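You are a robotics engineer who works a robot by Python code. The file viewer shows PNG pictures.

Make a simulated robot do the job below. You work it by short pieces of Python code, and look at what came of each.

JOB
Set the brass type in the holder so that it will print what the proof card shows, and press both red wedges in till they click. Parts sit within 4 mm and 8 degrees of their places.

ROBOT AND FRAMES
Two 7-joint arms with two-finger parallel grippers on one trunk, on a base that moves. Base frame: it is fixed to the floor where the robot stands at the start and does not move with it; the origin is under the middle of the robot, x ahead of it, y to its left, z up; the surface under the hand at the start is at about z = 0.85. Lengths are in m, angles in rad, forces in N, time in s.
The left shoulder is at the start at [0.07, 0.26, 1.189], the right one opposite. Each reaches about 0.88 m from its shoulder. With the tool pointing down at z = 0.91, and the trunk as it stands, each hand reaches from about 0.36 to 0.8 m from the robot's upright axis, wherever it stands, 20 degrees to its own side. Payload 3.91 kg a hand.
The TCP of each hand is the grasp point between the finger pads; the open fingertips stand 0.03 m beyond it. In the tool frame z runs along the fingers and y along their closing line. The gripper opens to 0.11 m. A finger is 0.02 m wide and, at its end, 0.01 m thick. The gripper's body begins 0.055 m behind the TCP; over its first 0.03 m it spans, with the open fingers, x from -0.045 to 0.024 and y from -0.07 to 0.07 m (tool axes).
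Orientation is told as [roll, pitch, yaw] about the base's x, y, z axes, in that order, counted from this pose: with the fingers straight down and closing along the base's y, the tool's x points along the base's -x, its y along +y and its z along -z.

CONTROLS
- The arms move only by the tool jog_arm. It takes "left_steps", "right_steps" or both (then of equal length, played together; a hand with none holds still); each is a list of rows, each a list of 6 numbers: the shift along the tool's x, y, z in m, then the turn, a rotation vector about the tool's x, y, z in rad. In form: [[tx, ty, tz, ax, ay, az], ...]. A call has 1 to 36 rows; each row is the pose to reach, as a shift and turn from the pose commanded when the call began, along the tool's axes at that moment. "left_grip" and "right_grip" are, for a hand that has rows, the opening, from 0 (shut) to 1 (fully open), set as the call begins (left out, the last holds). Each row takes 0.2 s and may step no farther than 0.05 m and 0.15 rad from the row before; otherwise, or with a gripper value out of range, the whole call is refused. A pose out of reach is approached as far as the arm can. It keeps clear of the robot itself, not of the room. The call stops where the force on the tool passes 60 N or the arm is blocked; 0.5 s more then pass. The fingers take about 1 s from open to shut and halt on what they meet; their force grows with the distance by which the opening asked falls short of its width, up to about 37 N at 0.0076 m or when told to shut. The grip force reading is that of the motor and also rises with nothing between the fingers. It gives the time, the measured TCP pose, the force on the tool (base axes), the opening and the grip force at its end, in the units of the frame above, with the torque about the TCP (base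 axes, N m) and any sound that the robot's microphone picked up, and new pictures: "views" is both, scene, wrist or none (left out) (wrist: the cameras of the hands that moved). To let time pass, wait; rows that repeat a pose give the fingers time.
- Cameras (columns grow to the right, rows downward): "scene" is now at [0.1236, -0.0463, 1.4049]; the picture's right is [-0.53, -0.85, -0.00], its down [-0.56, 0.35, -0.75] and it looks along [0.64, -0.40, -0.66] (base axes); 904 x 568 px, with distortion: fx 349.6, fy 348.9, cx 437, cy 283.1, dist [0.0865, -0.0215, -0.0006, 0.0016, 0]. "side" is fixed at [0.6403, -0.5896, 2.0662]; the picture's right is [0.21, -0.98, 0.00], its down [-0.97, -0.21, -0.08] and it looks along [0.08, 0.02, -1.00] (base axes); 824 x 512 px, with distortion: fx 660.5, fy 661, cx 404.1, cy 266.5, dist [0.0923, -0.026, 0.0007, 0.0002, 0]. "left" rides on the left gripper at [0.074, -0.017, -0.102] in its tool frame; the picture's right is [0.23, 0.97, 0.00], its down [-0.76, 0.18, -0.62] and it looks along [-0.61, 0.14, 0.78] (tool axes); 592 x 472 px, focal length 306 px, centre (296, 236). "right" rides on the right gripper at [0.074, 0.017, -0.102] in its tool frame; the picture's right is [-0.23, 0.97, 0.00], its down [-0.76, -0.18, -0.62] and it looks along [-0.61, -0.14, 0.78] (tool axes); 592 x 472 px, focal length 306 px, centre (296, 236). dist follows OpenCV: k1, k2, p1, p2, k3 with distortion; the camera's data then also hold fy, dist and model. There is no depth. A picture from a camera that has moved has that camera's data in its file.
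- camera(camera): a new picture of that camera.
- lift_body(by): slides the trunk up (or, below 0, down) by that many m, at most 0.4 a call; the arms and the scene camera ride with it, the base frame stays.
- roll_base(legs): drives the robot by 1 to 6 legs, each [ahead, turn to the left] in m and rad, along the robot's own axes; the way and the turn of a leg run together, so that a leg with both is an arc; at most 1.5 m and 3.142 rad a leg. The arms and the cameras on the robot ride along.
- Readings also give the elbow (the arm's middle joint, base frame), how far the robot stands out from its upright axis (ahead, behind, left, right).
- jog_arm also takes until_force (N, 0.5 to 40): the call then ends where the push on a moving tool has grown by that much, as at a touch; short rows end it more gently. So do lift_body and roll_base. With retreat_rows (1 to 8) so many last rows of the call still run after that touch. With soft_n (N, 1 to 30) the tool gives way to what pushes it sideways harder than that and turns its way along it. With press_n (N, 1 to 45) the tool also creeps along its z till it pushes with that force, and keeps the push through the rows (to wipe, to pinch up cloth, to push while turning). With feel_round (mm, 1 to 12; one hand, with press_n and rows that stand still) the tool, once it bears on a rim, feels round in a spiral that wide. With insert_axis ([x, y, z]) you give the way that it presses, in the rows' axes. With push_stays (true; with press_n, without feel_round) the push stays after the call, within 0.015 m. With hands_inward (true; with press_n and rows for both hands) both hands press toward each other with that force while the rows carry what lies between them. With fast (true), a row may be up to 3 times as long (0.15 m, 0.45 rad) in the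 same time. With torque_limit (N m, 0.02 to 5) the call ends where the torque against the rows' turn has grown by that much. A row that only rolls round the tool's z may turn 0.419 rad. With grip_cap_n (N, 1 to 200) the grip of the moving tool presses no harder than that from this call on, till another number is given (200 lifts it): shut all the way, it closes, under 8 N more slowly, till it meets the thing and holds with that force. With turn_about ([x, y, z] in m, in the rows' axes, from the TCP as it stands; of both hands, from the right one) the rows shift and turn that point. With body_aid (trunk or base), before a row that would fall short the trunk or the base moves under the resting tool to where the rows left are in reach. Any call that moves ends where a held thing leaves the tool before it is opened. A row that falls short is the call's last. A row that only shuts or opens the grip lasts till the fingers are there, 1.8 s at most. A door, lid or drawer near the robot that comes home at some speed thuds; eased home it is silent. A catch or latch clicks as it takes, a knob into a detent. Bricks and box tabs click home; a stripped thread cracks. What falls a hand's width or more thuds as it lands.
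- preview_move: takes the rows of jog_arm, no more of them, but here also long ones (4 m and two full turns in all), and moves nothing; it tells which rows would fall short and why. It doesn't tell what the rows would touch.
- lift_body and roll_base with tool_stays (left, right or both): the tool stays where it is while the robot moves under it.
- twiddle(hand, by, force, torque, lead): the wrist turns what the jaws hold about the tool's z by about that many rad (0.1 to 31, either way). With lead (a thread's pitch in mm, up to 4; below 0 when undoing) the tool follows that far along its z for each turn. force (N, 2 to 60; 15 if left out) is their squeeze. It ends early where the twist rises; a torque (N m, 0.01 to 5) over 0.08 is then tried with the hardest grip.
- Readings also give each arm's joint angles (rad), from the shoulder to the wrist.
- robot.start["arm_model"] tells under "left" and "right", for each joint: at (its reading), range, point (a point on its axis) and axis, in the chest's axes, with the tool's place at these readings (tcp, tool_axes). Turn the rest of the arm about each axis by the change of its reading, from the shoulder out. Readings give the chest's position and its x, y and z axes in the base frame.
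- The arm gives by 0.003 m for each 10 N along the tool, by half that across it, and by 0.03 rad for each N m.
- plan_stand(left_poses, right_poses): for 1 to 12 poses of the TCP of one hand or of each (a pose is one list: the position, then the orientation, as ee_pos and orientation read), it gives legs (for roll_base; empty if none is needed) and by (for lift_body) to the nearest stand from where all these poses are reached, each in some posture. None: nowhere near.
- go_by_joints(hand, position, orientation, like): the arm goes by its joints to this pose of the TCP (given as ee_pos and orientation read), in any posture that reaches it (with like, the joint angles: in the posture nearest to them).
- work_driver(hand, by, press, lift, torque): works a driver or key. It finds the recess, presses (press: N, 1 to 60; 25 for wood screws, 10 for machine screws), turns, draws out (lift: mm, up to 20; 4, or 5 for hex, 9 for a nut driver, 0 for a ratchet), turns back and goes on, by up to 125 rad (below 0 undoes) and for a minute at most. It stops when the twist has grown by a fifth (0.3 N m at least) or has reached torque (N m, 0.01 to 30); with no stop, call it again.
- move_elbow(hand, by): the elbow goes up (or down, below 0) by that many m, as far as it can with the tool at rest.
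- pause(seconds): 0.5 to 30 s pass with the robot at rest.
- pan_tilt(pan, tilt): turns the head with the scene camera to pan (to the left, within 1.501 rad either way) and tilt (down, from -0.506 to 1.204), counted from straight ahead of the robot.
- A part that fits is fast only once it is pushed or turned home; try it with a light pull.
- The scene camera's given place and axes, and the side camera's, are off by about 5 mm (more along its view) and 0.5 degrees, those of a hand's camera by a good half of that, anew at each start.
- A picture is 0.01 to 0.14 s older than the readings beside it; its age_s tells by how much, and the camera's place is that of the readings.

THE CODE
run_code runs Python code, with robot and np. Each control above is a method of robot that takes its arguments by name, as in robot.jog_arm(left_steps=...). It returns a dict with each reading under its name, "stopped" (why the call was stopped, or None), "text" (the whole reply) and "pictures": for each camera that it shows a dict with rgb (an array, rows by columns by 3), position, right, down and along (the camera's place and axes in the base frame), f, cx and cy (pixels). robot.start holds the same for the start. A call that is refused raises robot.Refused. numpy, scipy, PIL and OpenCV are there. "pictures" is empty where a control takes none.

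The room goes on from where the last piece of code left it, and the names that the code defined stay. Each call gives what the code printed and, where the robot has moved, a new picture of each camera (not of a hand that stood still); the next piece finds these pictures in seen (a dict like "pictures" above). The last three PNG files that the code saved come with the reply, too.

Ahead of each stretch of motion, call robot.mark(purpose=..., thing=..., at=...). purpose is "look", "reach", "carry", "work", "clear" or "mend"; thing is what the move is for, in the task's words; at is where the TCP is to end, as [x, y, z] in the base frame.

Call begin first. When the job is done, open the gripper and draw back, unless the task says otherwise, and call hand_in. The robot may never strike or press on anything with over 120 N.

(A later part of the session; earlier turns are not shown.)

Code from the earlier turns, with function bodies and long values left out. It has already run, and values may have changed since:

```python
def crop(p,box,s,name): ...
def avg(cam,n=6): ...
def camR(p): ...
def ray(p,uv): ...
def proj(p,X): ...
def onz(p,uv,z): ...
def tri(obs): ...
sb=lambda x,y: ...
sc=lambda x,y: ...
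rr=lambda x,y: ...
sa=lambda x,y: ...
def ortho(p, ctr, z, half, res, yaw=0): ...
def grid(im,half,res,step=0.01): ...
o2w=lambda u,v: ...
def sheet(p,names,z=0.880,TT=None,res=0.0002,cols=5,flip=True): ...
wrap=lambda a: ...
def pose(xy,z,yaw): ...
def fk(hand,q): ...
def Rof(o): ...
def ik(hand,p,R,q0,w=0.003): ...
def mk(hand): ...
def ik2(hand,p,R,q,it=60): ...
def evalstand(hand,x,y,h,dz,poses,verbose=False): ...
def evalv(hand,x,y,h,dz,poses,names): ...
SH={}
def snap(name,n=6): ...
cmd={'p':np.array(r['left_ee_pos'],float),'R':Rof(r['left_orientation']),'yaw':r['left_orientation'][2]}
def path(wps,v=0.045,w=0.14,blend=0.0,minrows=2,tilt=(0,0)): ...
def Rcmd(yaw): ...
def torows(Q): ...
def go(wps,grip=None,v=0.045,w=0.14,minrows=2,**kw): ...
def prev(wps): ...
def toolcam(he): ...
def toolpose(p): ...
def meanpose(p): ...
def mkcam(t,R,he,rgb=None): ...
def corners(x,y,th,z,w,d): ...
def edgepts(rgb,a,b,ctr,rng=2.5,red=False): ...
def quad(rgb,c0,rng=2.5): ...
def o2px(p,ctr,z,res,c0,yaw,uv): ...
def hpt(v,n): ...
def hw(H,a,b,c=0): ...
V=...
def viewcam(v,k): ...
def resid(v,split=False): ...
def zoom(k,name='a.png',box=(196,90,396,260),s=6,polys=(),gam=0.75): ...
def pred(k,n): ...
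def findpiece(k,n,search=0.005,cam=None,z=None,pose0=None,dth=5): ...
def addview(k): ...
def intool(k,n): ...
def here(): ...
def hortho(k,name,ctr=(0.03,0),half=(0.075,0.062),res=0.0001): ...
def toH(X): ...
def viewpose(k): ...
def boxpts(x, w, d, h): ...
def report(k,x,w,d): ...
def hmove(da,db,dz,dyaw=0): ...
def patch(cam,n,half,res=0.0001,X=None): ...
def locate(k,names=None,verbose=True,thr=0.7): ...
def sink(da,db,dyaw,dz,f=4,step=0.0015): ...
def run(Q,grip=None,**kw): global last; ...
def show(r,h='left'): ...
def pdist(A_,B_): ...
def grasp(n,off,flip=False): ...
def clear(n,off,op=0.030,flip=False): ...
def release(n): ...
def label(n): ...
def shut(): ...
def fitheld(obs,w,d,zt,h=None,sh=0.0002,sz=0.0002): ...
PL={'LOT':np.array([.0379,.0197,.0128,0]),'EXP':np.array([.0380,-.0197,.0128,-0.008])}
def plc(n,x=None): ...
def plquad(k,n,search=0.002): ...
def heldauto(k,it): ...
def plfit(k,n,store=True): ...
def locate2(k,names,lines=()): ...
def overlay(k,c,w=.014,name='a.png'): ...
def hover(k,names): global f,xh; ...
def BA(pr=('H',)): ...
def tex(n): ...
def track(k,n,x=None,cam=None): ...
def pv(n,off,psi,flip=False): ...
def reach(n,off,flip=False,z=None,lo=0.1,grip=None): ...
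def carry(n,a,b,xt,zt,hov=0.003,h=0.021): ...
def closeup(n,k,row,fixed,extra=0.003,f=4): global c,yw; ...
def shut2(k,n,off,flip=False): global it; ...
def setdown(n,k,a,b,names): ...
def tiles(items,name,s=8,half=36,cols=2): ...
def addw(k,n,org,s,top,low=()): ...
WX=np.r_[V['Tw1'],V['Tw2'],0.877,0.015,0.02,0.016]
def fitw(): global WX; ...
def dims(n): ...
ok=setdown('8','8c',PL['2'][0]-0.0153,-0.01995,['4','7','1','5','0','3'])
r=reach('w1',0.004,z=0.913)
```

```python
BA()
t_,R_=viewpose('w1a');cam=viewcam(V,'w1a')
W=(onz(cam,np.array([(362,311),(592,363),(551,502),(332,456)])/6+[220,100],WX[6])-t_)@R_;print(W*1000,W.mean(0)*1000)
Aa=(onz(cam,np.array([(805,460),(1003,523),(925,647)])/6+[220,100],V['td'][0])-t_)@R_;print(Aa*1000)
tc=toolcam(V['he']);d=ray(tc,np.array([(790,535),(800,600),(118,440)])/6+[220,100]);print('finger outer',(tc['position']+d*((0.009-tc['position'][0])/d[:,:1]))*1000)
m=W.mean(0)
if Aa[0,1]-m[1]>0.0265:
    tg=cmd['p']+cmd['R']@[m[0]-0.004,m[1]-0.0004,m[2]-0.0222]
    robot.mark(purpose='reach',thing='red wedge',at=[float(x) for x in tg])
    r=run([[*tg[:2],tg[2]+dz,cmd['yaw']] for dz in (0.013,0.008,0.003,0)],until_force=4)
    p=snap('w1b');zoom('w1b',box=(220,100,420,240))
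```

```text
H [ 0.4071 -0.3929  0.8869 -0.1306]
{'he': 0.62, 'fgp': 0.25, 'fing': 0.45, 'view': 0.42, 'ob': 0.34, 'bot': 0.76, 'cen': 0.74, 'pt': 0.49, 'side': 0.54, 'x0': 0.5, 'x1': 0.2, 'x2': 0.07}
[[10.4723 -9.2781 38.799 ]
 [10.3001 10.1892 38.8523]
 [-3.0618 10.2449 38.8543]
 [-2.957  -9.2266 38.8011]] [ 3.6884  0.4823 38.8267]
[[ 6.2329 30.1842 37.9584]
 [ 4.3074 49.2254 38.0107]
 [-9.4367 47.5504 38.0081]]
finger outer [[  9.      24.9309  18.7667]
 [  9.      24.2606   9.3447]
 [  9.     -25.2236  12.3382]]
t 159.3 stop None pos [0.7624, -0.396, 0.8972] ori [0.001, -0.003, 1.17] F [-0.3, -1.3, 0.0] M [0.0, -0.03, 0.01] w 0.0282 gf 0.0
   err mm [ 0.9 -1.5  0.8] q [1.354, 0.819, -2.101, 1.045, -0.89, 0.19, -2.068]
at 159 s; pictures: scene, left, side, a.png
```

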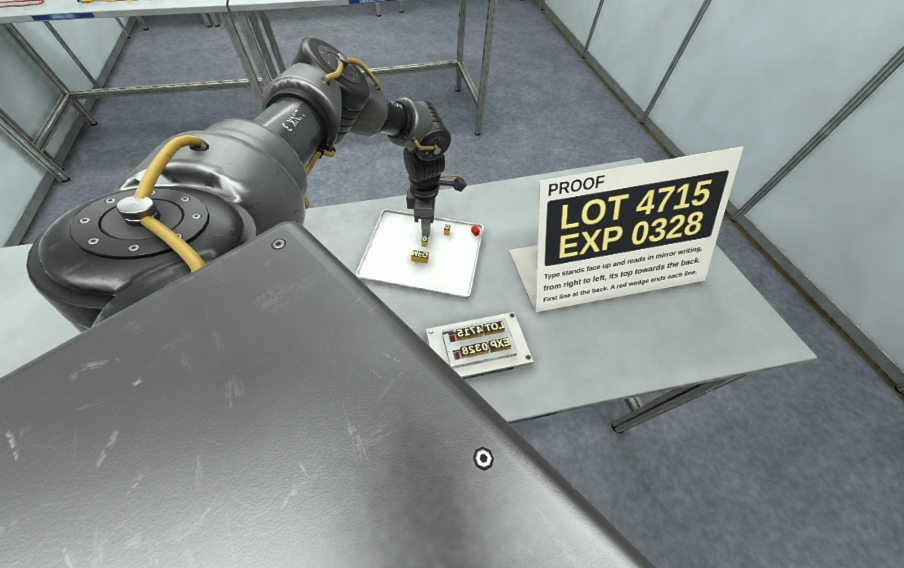

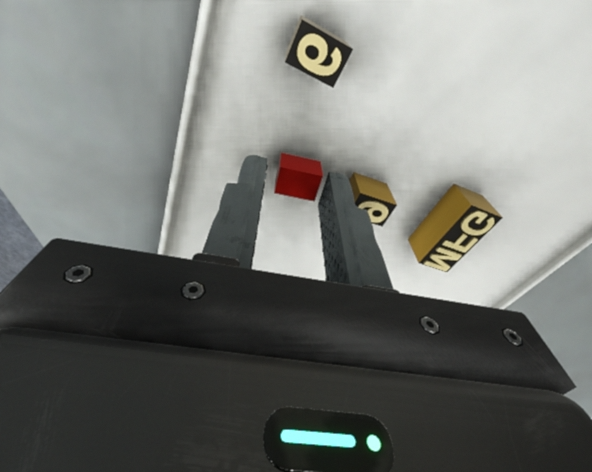

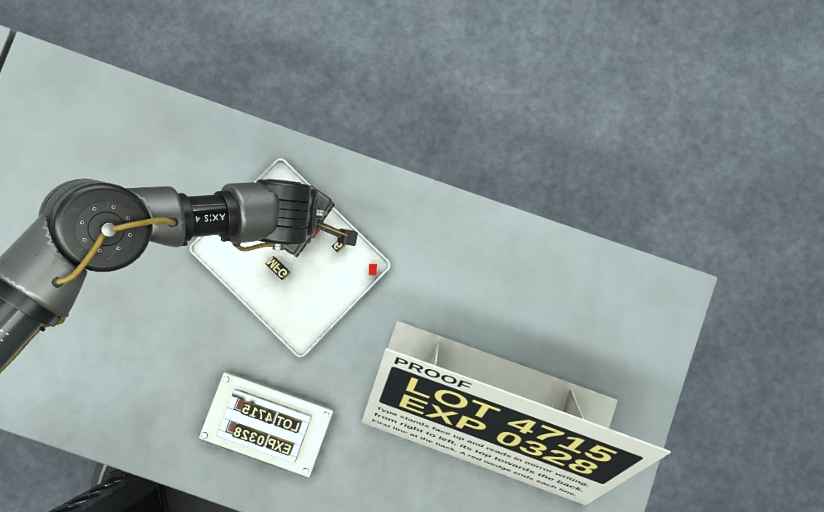

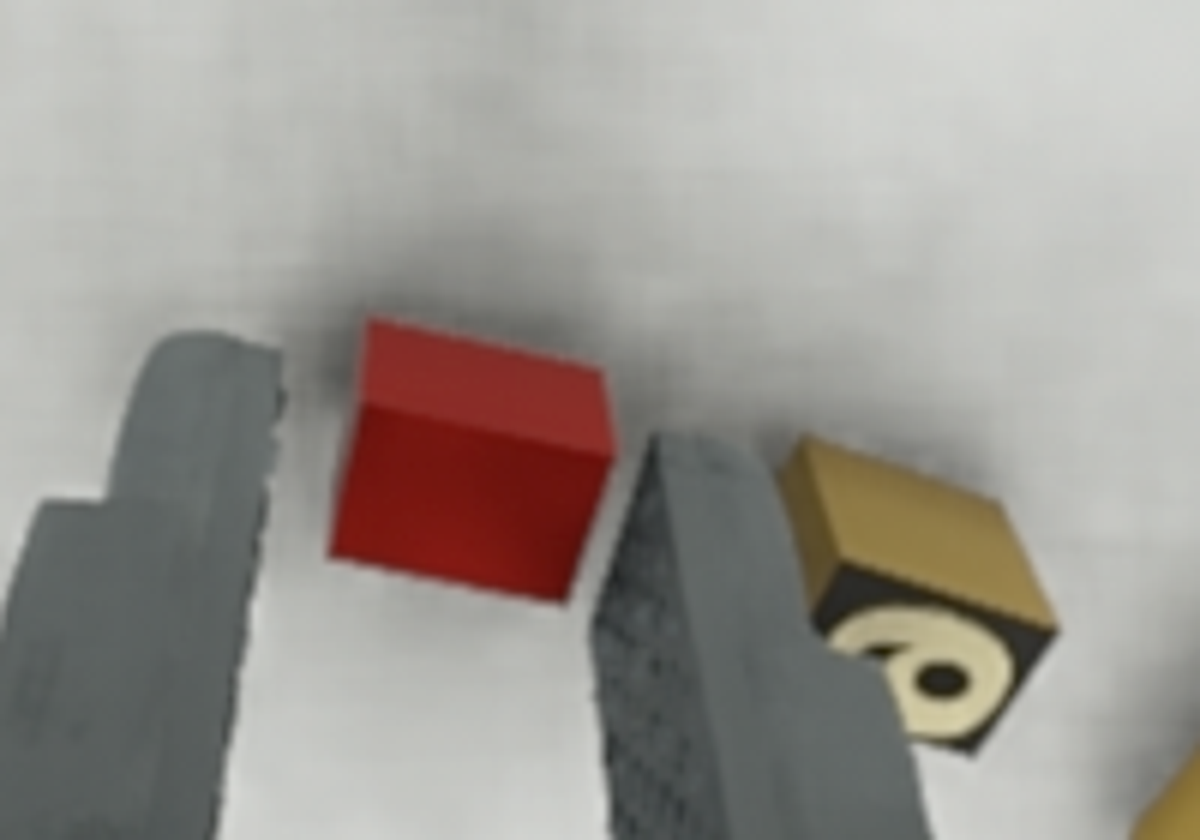

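```python
addview('w1b');BA()
t_,R_=viewpose('w1b');cam=viewcam(V,'w1b')
W=(onz(cam,np.array([(361,400),(616,456),(568,605),(327,556)])/6+[220,100],WX[6])-t_)@R_;print(W*1000,W.mean(0)*1000);it=W.mean(0)
r=run([here()],grip=0.0,grip_cap_n=200);assert 0.015<r['left_grip_width']<0.0215
r=carry('w1',-0.0520,0.0194,it[0],it[2],hov=0.0025,h=0.020)
snap('w1c');locate2('w1c',list('47150328'))
xh=np.array([it[0],-0.00025,it[2],0,0,0,0.020]);c,yw=report('w1c',xh,.0136,.0196);f=overlay('w1c',c,.0136)
```

```text
w1b b [43, 56, 40, 51] 62 0.4 True
H [ 0.4071 -0.3929  0.8868 -0.1306]
{'he': 0.63, 'fgp': 0.25, 'fing': 0.45, 'view': 0.42, 'ob': 0.34, 'bot': 0.76, 'cen': 0.74, 'pt': 0.49, 'side': 0.54, 'x0': 0.49, 'x1': 0.21, 'x2': 0.07}
[[11.0031 -8.8239 21.9977]
 [10.8122 10.8765 22.0386]
 [-2.8392 10.8499 22.065 ]
 [-2.7033 -8.8246 22.0242]] [ 4.0682  1.0195 22.0314]
t 160.3 stop None pos [0.7614, -0.3943, 0.8967] ori [0.001, -0.003, 1.17] F [0.7, 0.5, 0.0] M [-0.01, 0.01, -0.02] w 0.0191 gf 37.1
   err mm [-0.1  0.2  0.3] q [1.354, 0.82, -2.101, 1.051, -0.89, 0.188, -2.065]
    {'left_mean force': [0.1, -0.09, -0.25]}
rows 16
t 163.8 stop None pos [0.4346, -0.3401, 0.9315] ori [-0.003, 0.001, 1.44] F [0.3, -0.2, 0.1] M [-0.02, 0.01, 0.04] w 0.0191 gf 37.0
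   err mm [ 0.9 -0.3  0.1] q [1.321, 0.654, -2.021, 2.173, -1.166, -0.501, -0.674]
w1c n 8 d [-0.38 -0.46  1.39 -0.06  0.02  0.55] rms px 0.11
bottom centre [-51.64  19.45   3.89] top centre [-51.66  19.38  23.89] yaw deg 0.06 tcp [-55.76  19.05  45.91] cmd [-56.07  19.4   44.53]
at 164 s; pictures: scene, left, side, a.png
```

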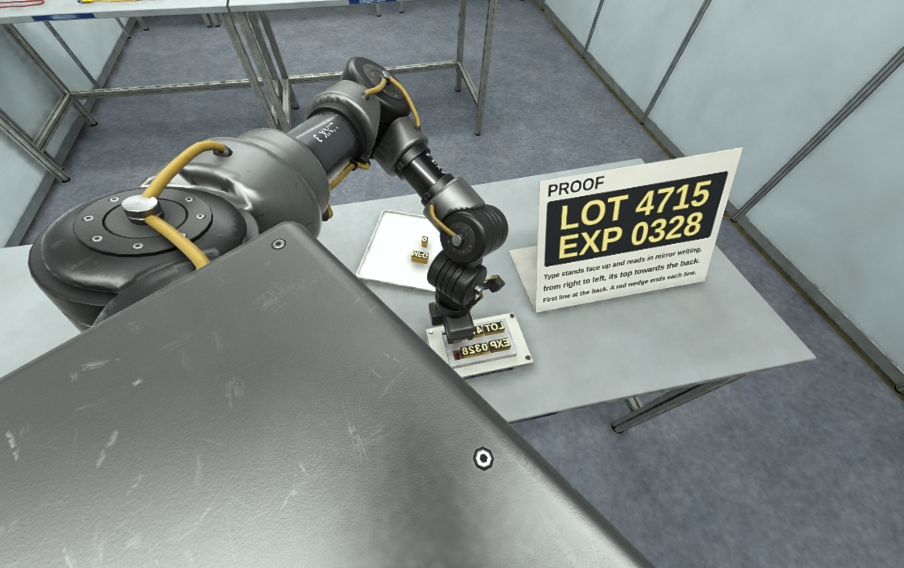

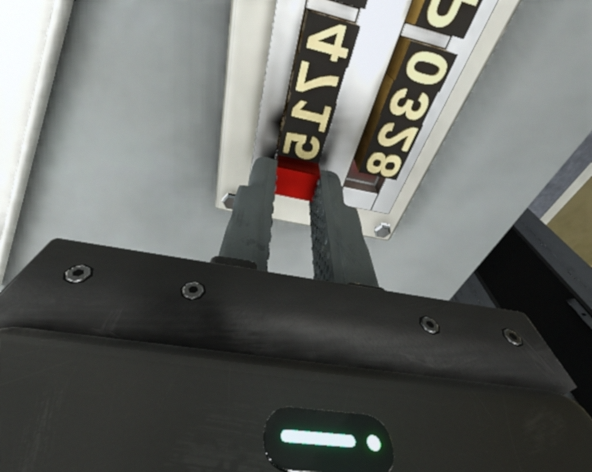

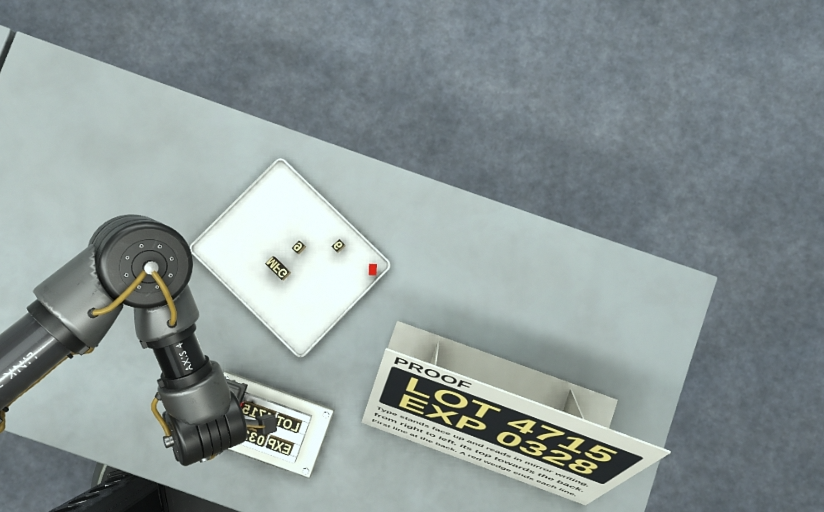

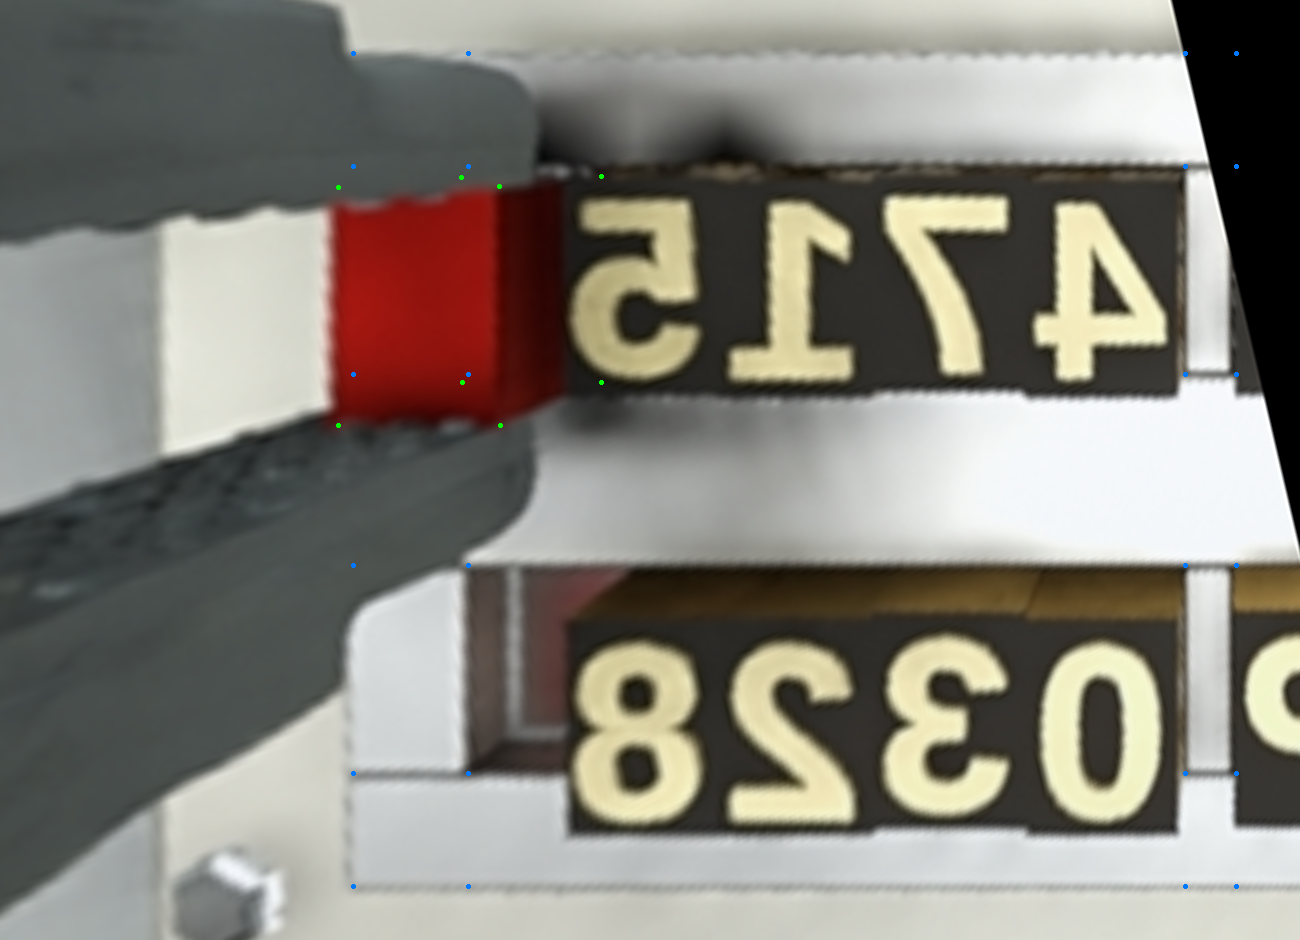

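```python
robot.mark(purpose='work',thing='red wedge',at=[float(x) for x in hmove(0,0.0005,-0.012)[:3]])
r=sink(0,0.0005,0,c[2]+0.008+0.007,f=20)
print([l for l in r['text'].split('\n') if not l.startswith(('right','left_','chest','trunk','robot','stands','head'))])
snap('w1d');locate2('w1d',list('47150328'));c,yw=report('w1d',xh,.0136,.0196);f=overlay('w1d',c,.0136)
```

```text
t 167.3 stop stopped in row 14 (left hand): the force on the tool changed by as much as was asked; the commanded pose now l pos [0.435, -0.3394, 0.92] ori [-0.001, 0.001, 1.44] F [-0.7, 0.2, -0.5] M [-0.01, 0.02, 0.04] w 0.0191 gf 37.4
   err mm [0.8 0.5 0. ] q [1.292, 0.66, -2.019, 2.14, -1.143, -0.513, -0.716]
    {'heard': 'snap'}
['t: 167.3', "left joints allow a turn about the tool's z of: [2.269, -3.665]", 'heard: snap', "stopped in row 14 (left hand): the force on the tool changed by as much as was asked; the commanded pose now lies on the row's line, as far along as the tool got"]
w1d n 8 d [-0.51 -0.1   0.54 -0.06 -0.06  1.55] rms px 0.13
bottom centre [-52.15  19.98  -8.23] top centre [-52.18  19.98  11.77] yaw deg 0.1 tcp [-56.27  19.71  33.79] cmd [-56.07  19.9   33.15]
at 167 s; pictures: scene, left, side, a.png
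```

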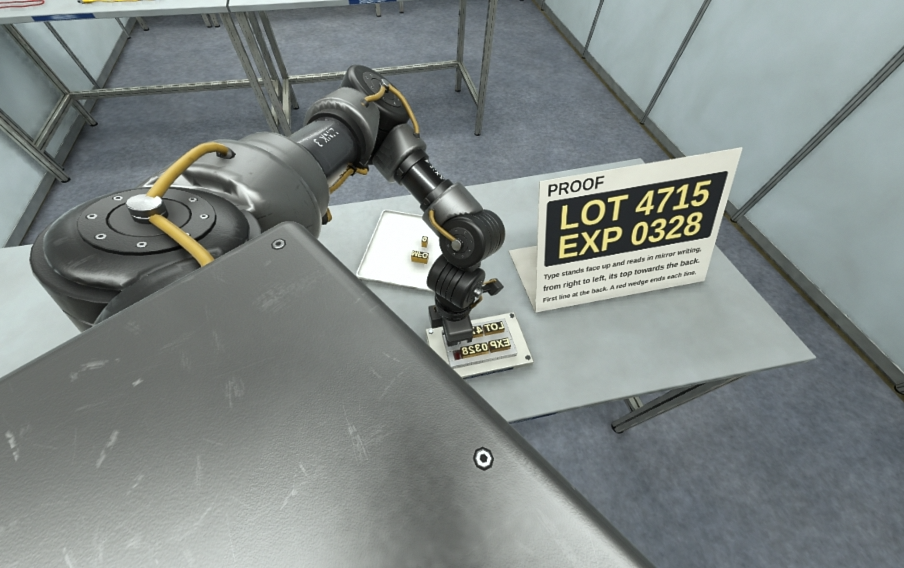

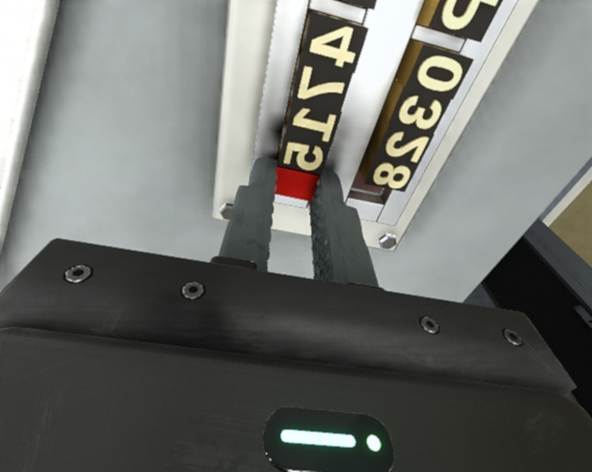

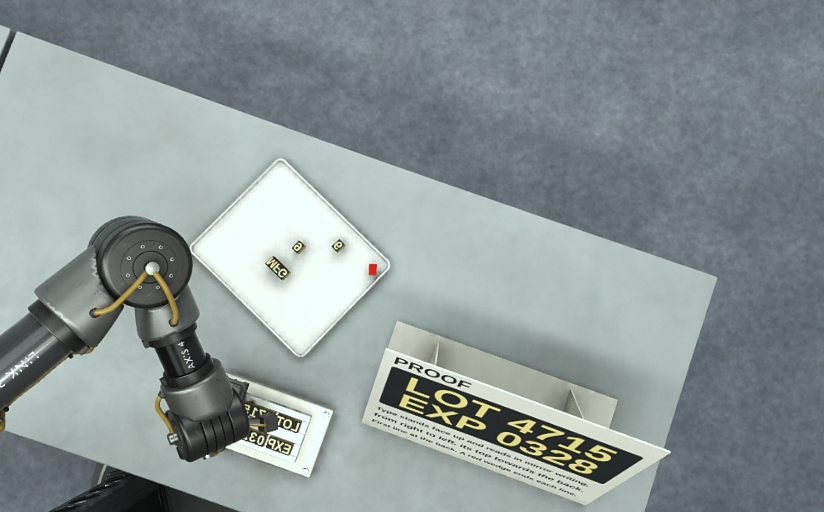

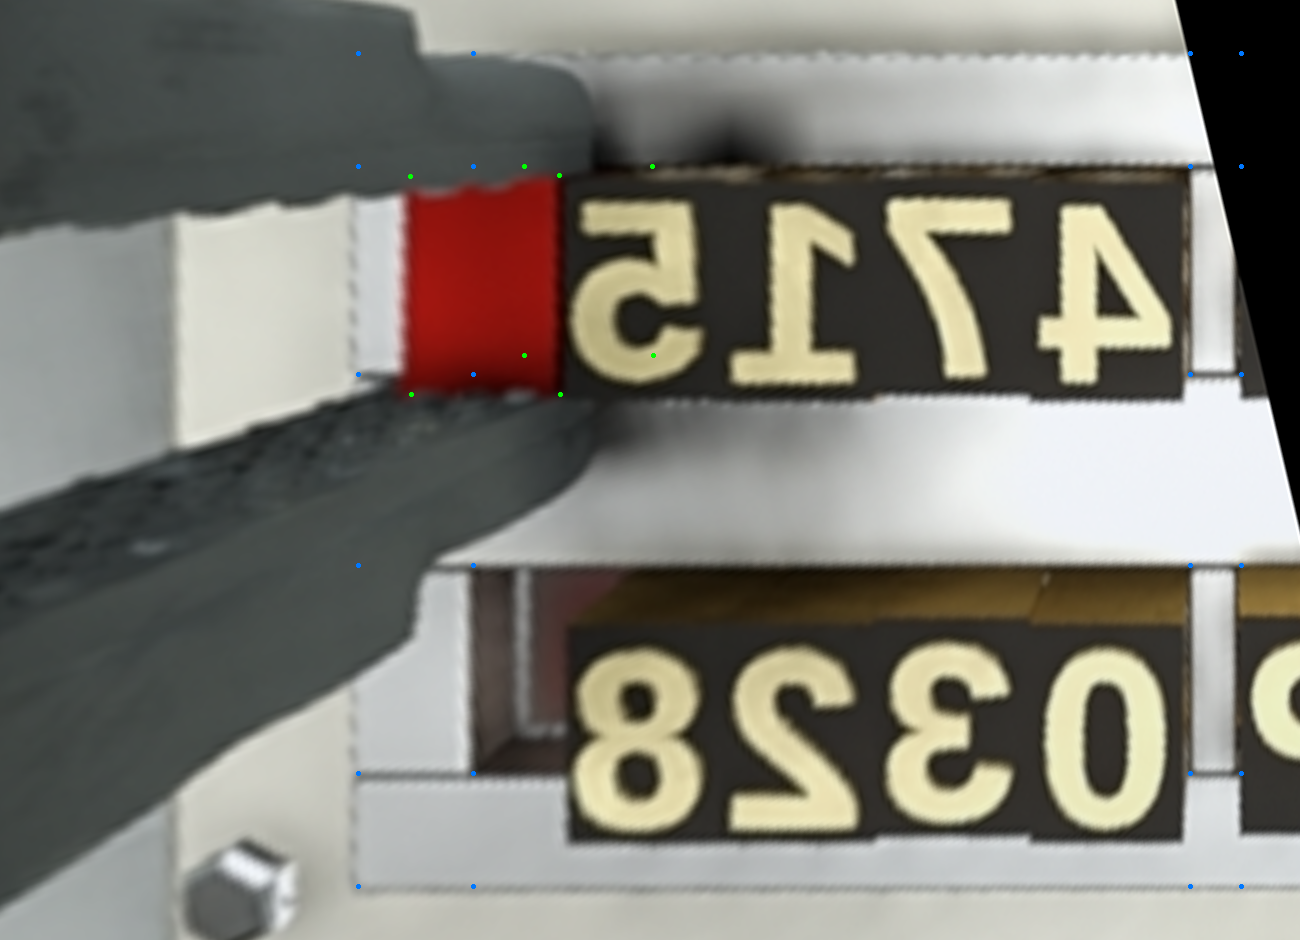

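```python
def tug(k):
    robot.mark(purpose='work',thing='red wedge',at=[float(x) for x in cmd['p']])
    r=run([hmove(0,0,0.0005*(i+1)) for i in range(6)],until_force=2.5)
    snap(k);locate2(k,list('47150328'));report(k,xh,.0136,.0196);return r
r=tug('w1e')
```

```text
t 168.7 stop stopped in row 4 (left hand): the force on the tool changed by as much as was asked; the commanded pose now li pos [0.435, -0.3394, 0.92] ori [-0.001, 0.001, 1.44] F [-0.9, 1.0, 0.3] M [-0.03, 0.03, 0.06] w 0.0191 gf 37.2
   err mm [0.8 0.5 0. ] q [1.29, 0.658, -2.019, 2.142, -1.145, -0.515, -0.712]
w1e n 8 d [-0.55 -0.08  0.45 -0.12 -0.13  1.58] rms px 0.13
bottom centre [-52.18  19.95  -8.31] top centre [-52.21  19.93  11.69] yaw deg 0.1 tcp [-56.3   19.65  33.71] cmd [-56.07  19.9   33.15]
at 169 s; pictures: scene, side
```

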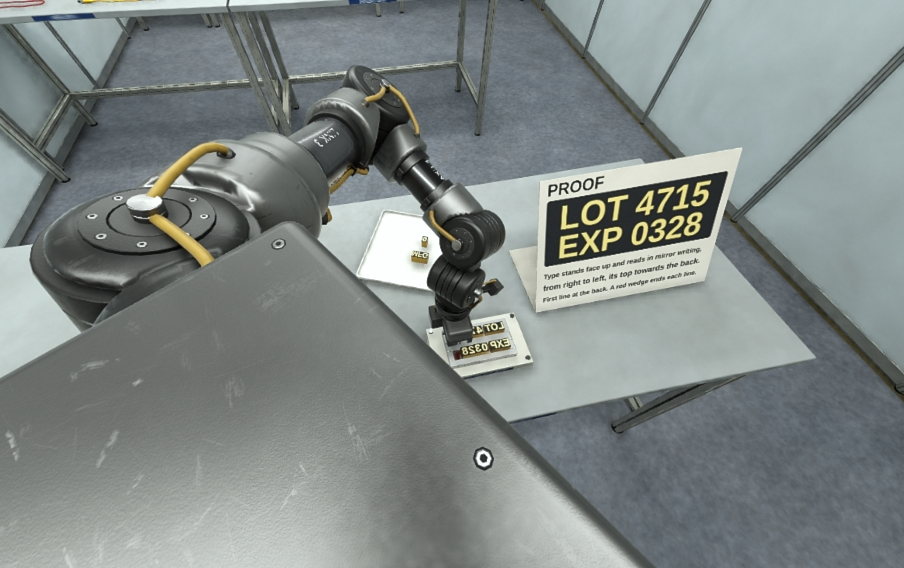

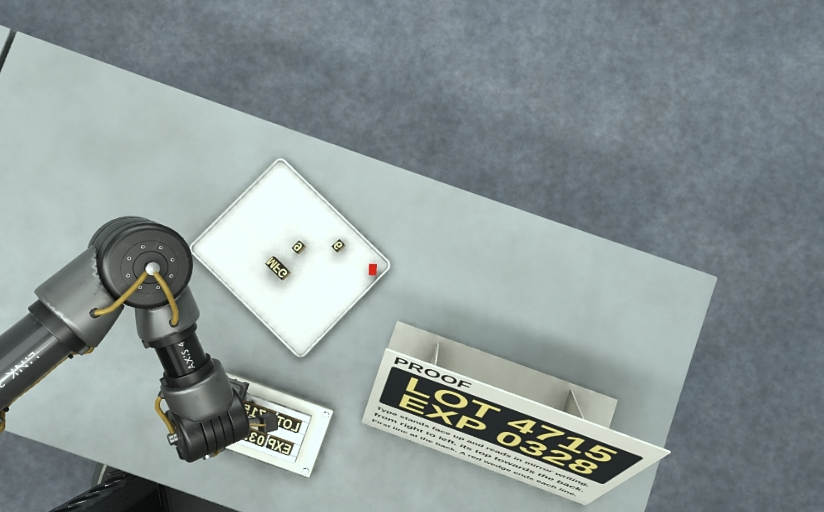

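```python
OP=0.029
r=release('red wedge');assert r['left_grip_width']>0.025
r=reach('w2',0.0042,z=0.8965);p=snap('w2a');V.setdefault('vw2a',np.zeros(6))
zoom('w2a',polys=[proj(viewcam(V,'w2a'),corners(*WX[3:6],WX[6],WX[7],WX[8]))],box=(220,100,420,240))
```

```text
t 169.2 stop None pos [0.435, -0.3397, 0.92] ori [-0.001, 0.001, 1.44] F [0.3, -0.4, -0.2] M [0.0, -0.01, 0.01] w 0.0288 gf 0.1
   err mm [0.8 0.2 0. ] q [1.29, 0.658, -2.019, 2.142, -1.145, -0.515, -0.712]
    {'left_mean force': [-0.2, 0.27, 0.26]}
rows 15
t 172.6 stop None pos [0.7142, -0.5153, 0.8971] ori [0.003, 0.004, 1.754] F [0.4, -0.5, 0.5] M [0.0, 0.04, -0.02] w 0.0288 gf 0.1
   err mm [ 0.  -0.7  0.6] q [1.314, 0.466, -2.073, 0.634, -0.988, 0.33, -1.491]
at 173 s; pictures: scene, left, side, a.png
```

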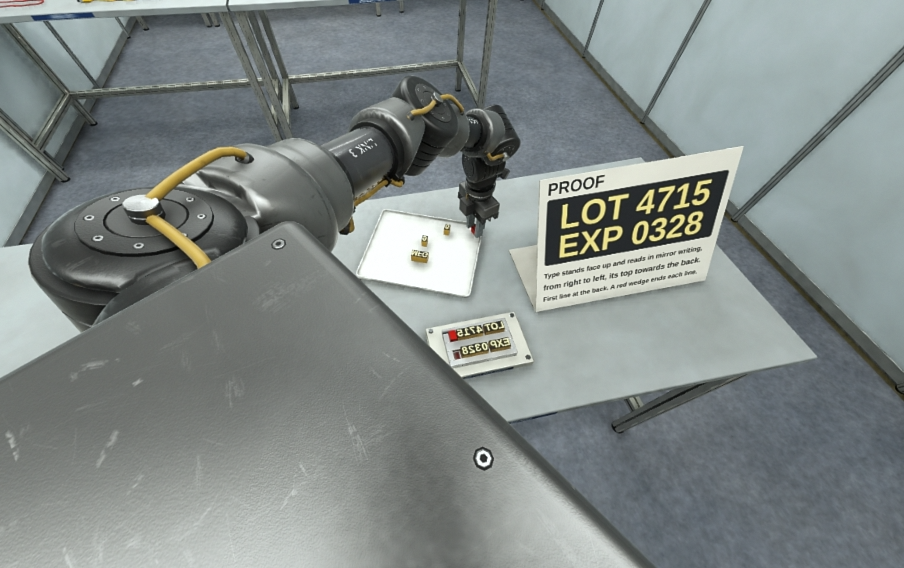

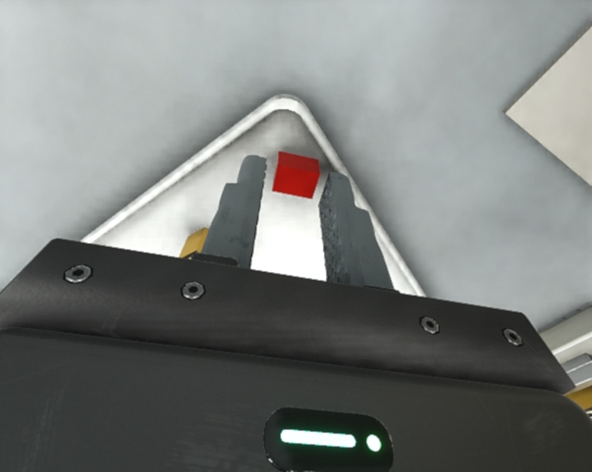

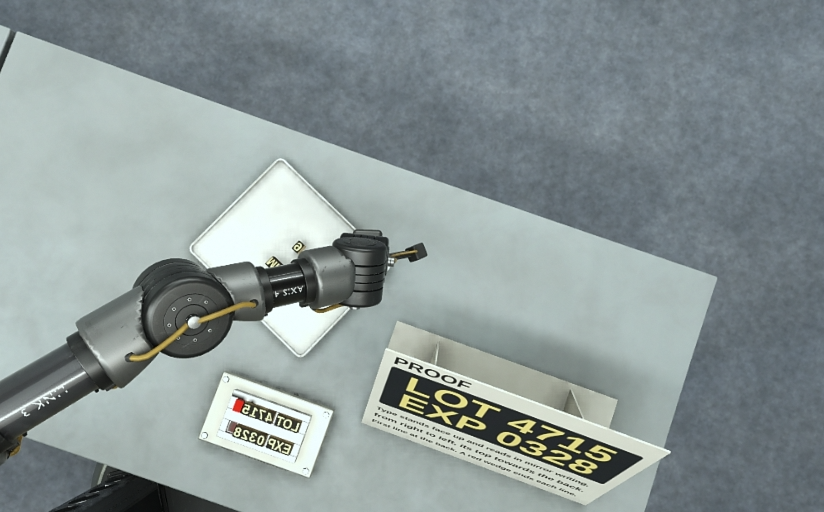

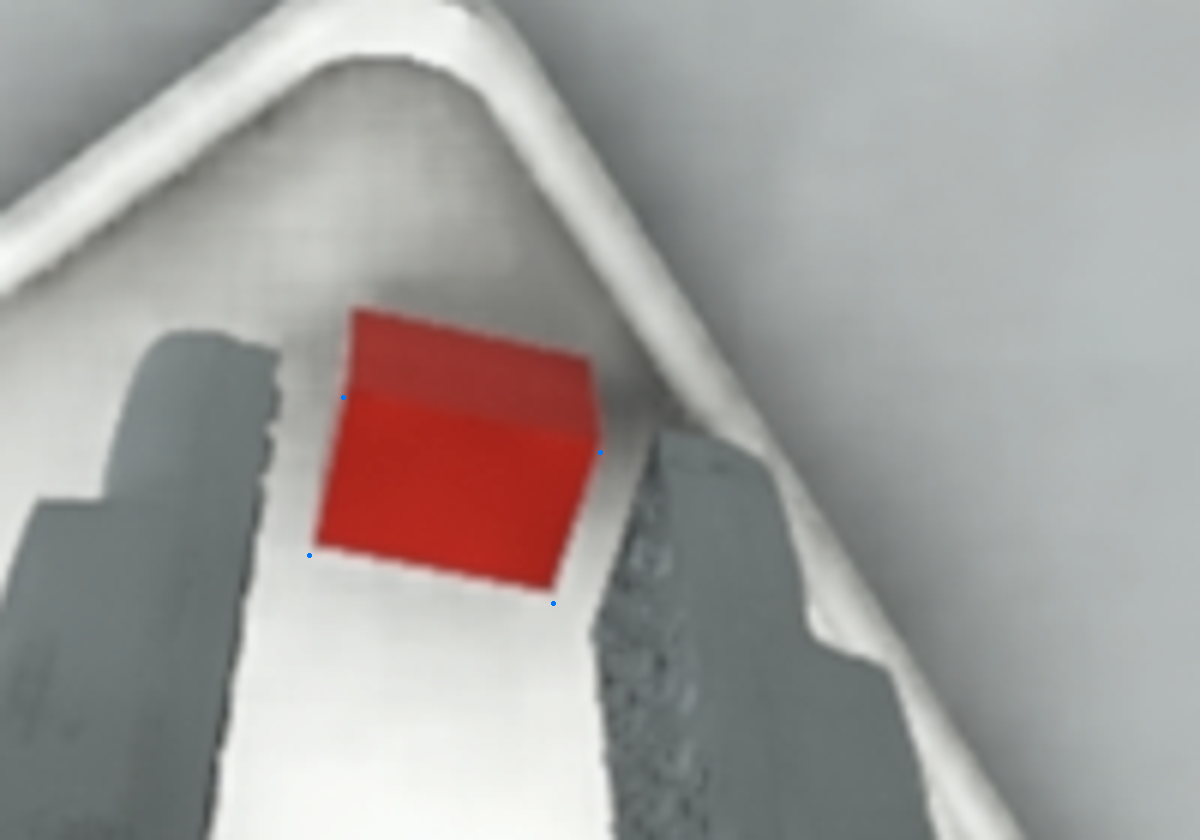

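```python
t_,R_=viewpose('w2a');cam=viewcam(V,'w2a')
W=(onz(cam,np.array([(347,388),(603,443),(554,593),(313,545)])/6+[220,100],WX[6])-t_)@R_;print(W*1000,W.mean(0)*1000);it=W.mean(0)
r=run([here()],grip=0.0);assert 0.015<r['left_grip_width']<0.0215
r=carry('w2',-0.0520,-0.0205,it[0],it[2],hov=0.002,h=0.020)
snap('w2c');locate2('w2c',list('47150328'))
xh=np.array([it[0],-0.00025,it[2],0,0,0,0.020]);c,yw=report('w2c',xh,.0136,.0196);f=overlay('w2c',c,.0136)
```

```text
[[ 11.4119  -9.9857  22.6191]
 [ 11.3337   9.7465  22.661 ]
 [ -2.3241   9.5736  22.6056]
 [ -2.2934 -10.0482  22.5638]] [ 4.532  -0.1785 22.6124]
t 173.2 stop None pos [0.7131, -0.5175, 0.8969] ori [0.003, 0.004, 1.754] F [-0.1, 0.6, 0.3] M [-0.04, 0.04, 0.01] w 0.0188 gf 36.5
   err mm [-1.1 -2.9  0.4] q [1.312, 0.464, -2.075, 0.632, -0.988, 0.33, -1.491]
    {'left_mean force': [-0.27, -0.11, 0.19]}
rows 16
t 176.8 stop None pos [0.3944, -0.3336, 0.9321] ori [-0.002, 0.003, 1.442] F [-0.1, 0.0, -0.6] M [0.03, 0.0, 0.01] w 0.0188 gf 37.8
   err mm [0.2 0.6 0.6] q [1.323, 0.536, -2.063, 2.229, -1.187, -0.543, -0.489]
w2c n 7 d [-0.19 -0.96  0.38 -0.02 -0.17  2.07] rms px 0.14
bottom centre [-51.2  -20.23   3.22] top centre [-51.26 -20.24  23.22] yaw deg 0.26 tcp [-55.86 -20.52  45.82] cmd [-56.53 -20.5   44.61]
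at 177 s; pictures: scene, left, side, a.png
```

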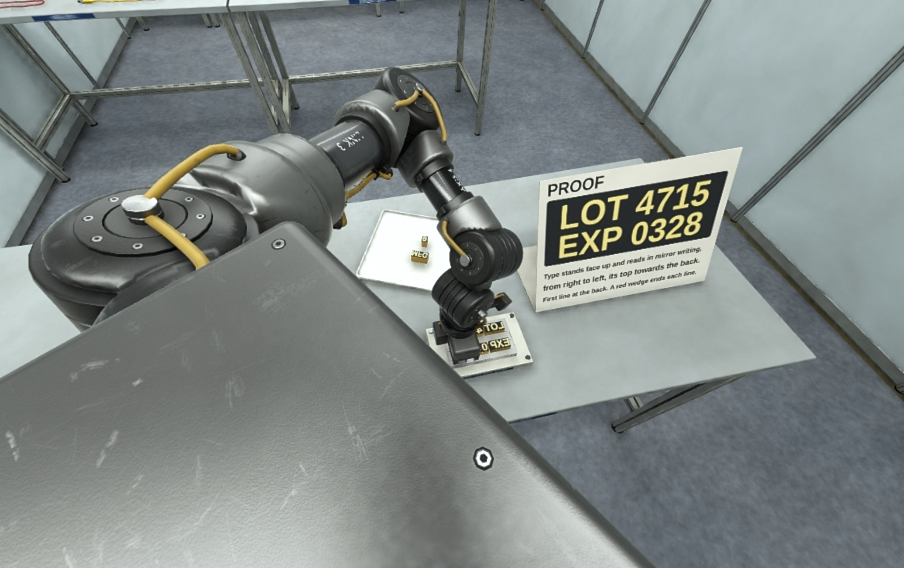

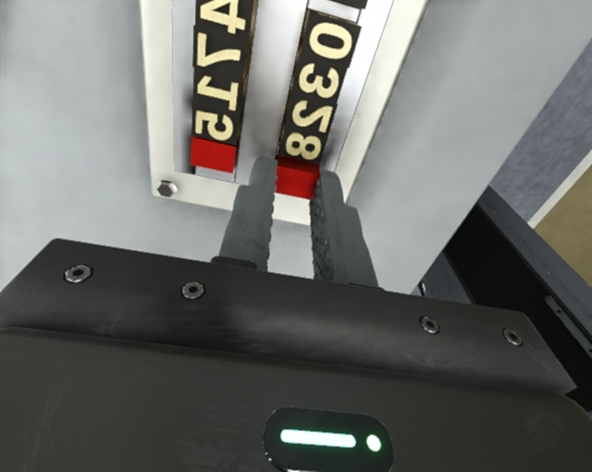

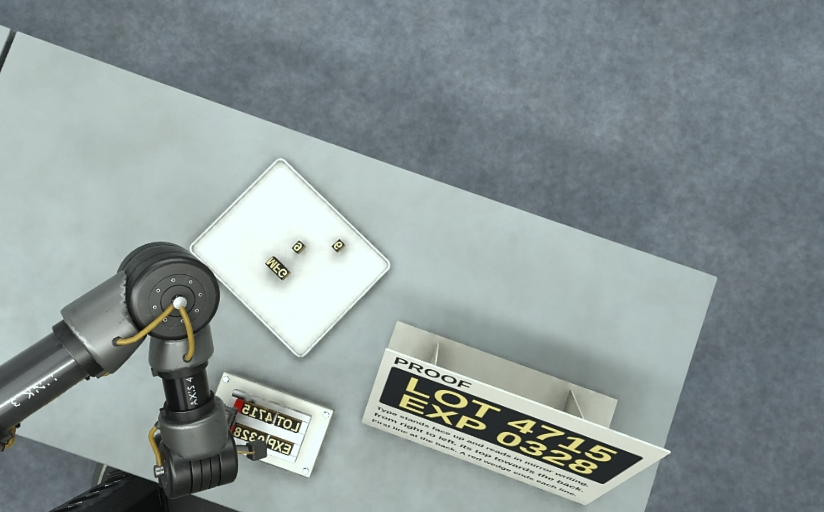

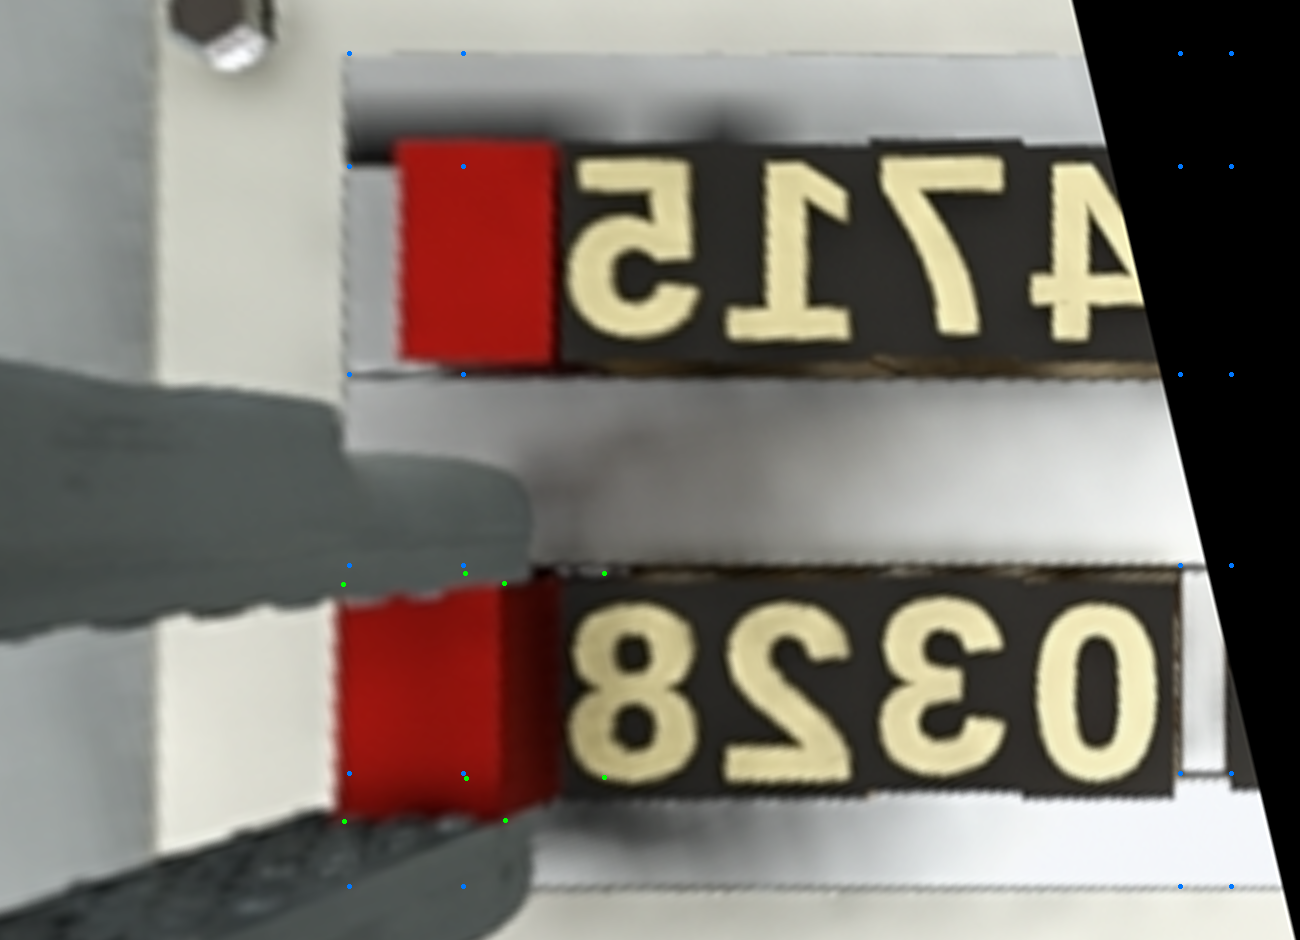

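```python
xh[0]-=0.0005
robot.mark(purpose='work',thing='red wedge',at=[float(x) for x in hmove(-0.0002,0.0002,-0.0112)[:3]])
r=sink(-0.0002,0.0002,0,c[2]+0.008+0.007,f=20)
snap('w2d');locate2('w2d',list('47150328'));c,yw=report('w2d',xh,.0136,.0196)
print('heard',r.get('heard'))
if r.get('heard'):
    r=tug('w2e');f=overlay('w2e',c,.0136)
```

```text
t 180.3 stop stopped in row 14 (left hand): the force on the tool changed by as much as was asked; the commanded pose now l pos [0.3951, -0.3346, 0.9226] ori [-0.002, 0.003, 1.442] F [-0.2, -0.6, 0.2] M [-0.06, 0.02, 0.03] w 0.0188 gf 37.2
   err mm [ 0.7 -0.6  0. ] q [1.293, 0.539, -2.063, 2.199, -1.171, -0.562, -0.525]
    {'heard': 'snap'}
w2d n 7 d [ 0.    0.59 -0.61 -0.   -0.14  1.8 ] rms px 0.13
bottom centre [-52.4  -19.98  -7.92] top centre [-52.47 -19.99  12.08] yaw deg 0.28 tcp [-56.59 -20.28  34.68] cmd [-56.73 -20.3   35.75]
heard snap
t 181.6 stop stopped in row 4 (left hand): the force on the tool changed by as much as was asked; the commanded pose now li pos [0.3951, -0.3346, 0.9226] ori [0.0, 0.003, 1.442] F [0.0, 0.6, 0.6] M [-0.04, -0.04, 0.0] w 0.0188 gf 37.1
   err mm [ 0.7 -0.6  0. ] q [1.293, 0.539, -2.061, 2.199, -1.171, -0.562, -0.525]
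w2e n 7 d [-0.04  0.59 -0.56  0.02 -0.22  2.64] rms px 0.14
bottom centre [-52.39 -20.03  -7.9 ] top centre [-52.46 -20.02  12.1 ] yaw deg 0.33 tcp [-56.56 -20.29  34.7 ] cmd [-56.73 -20.3   35.75]
at 182 s; pictures: scene, left, side, a.png
```

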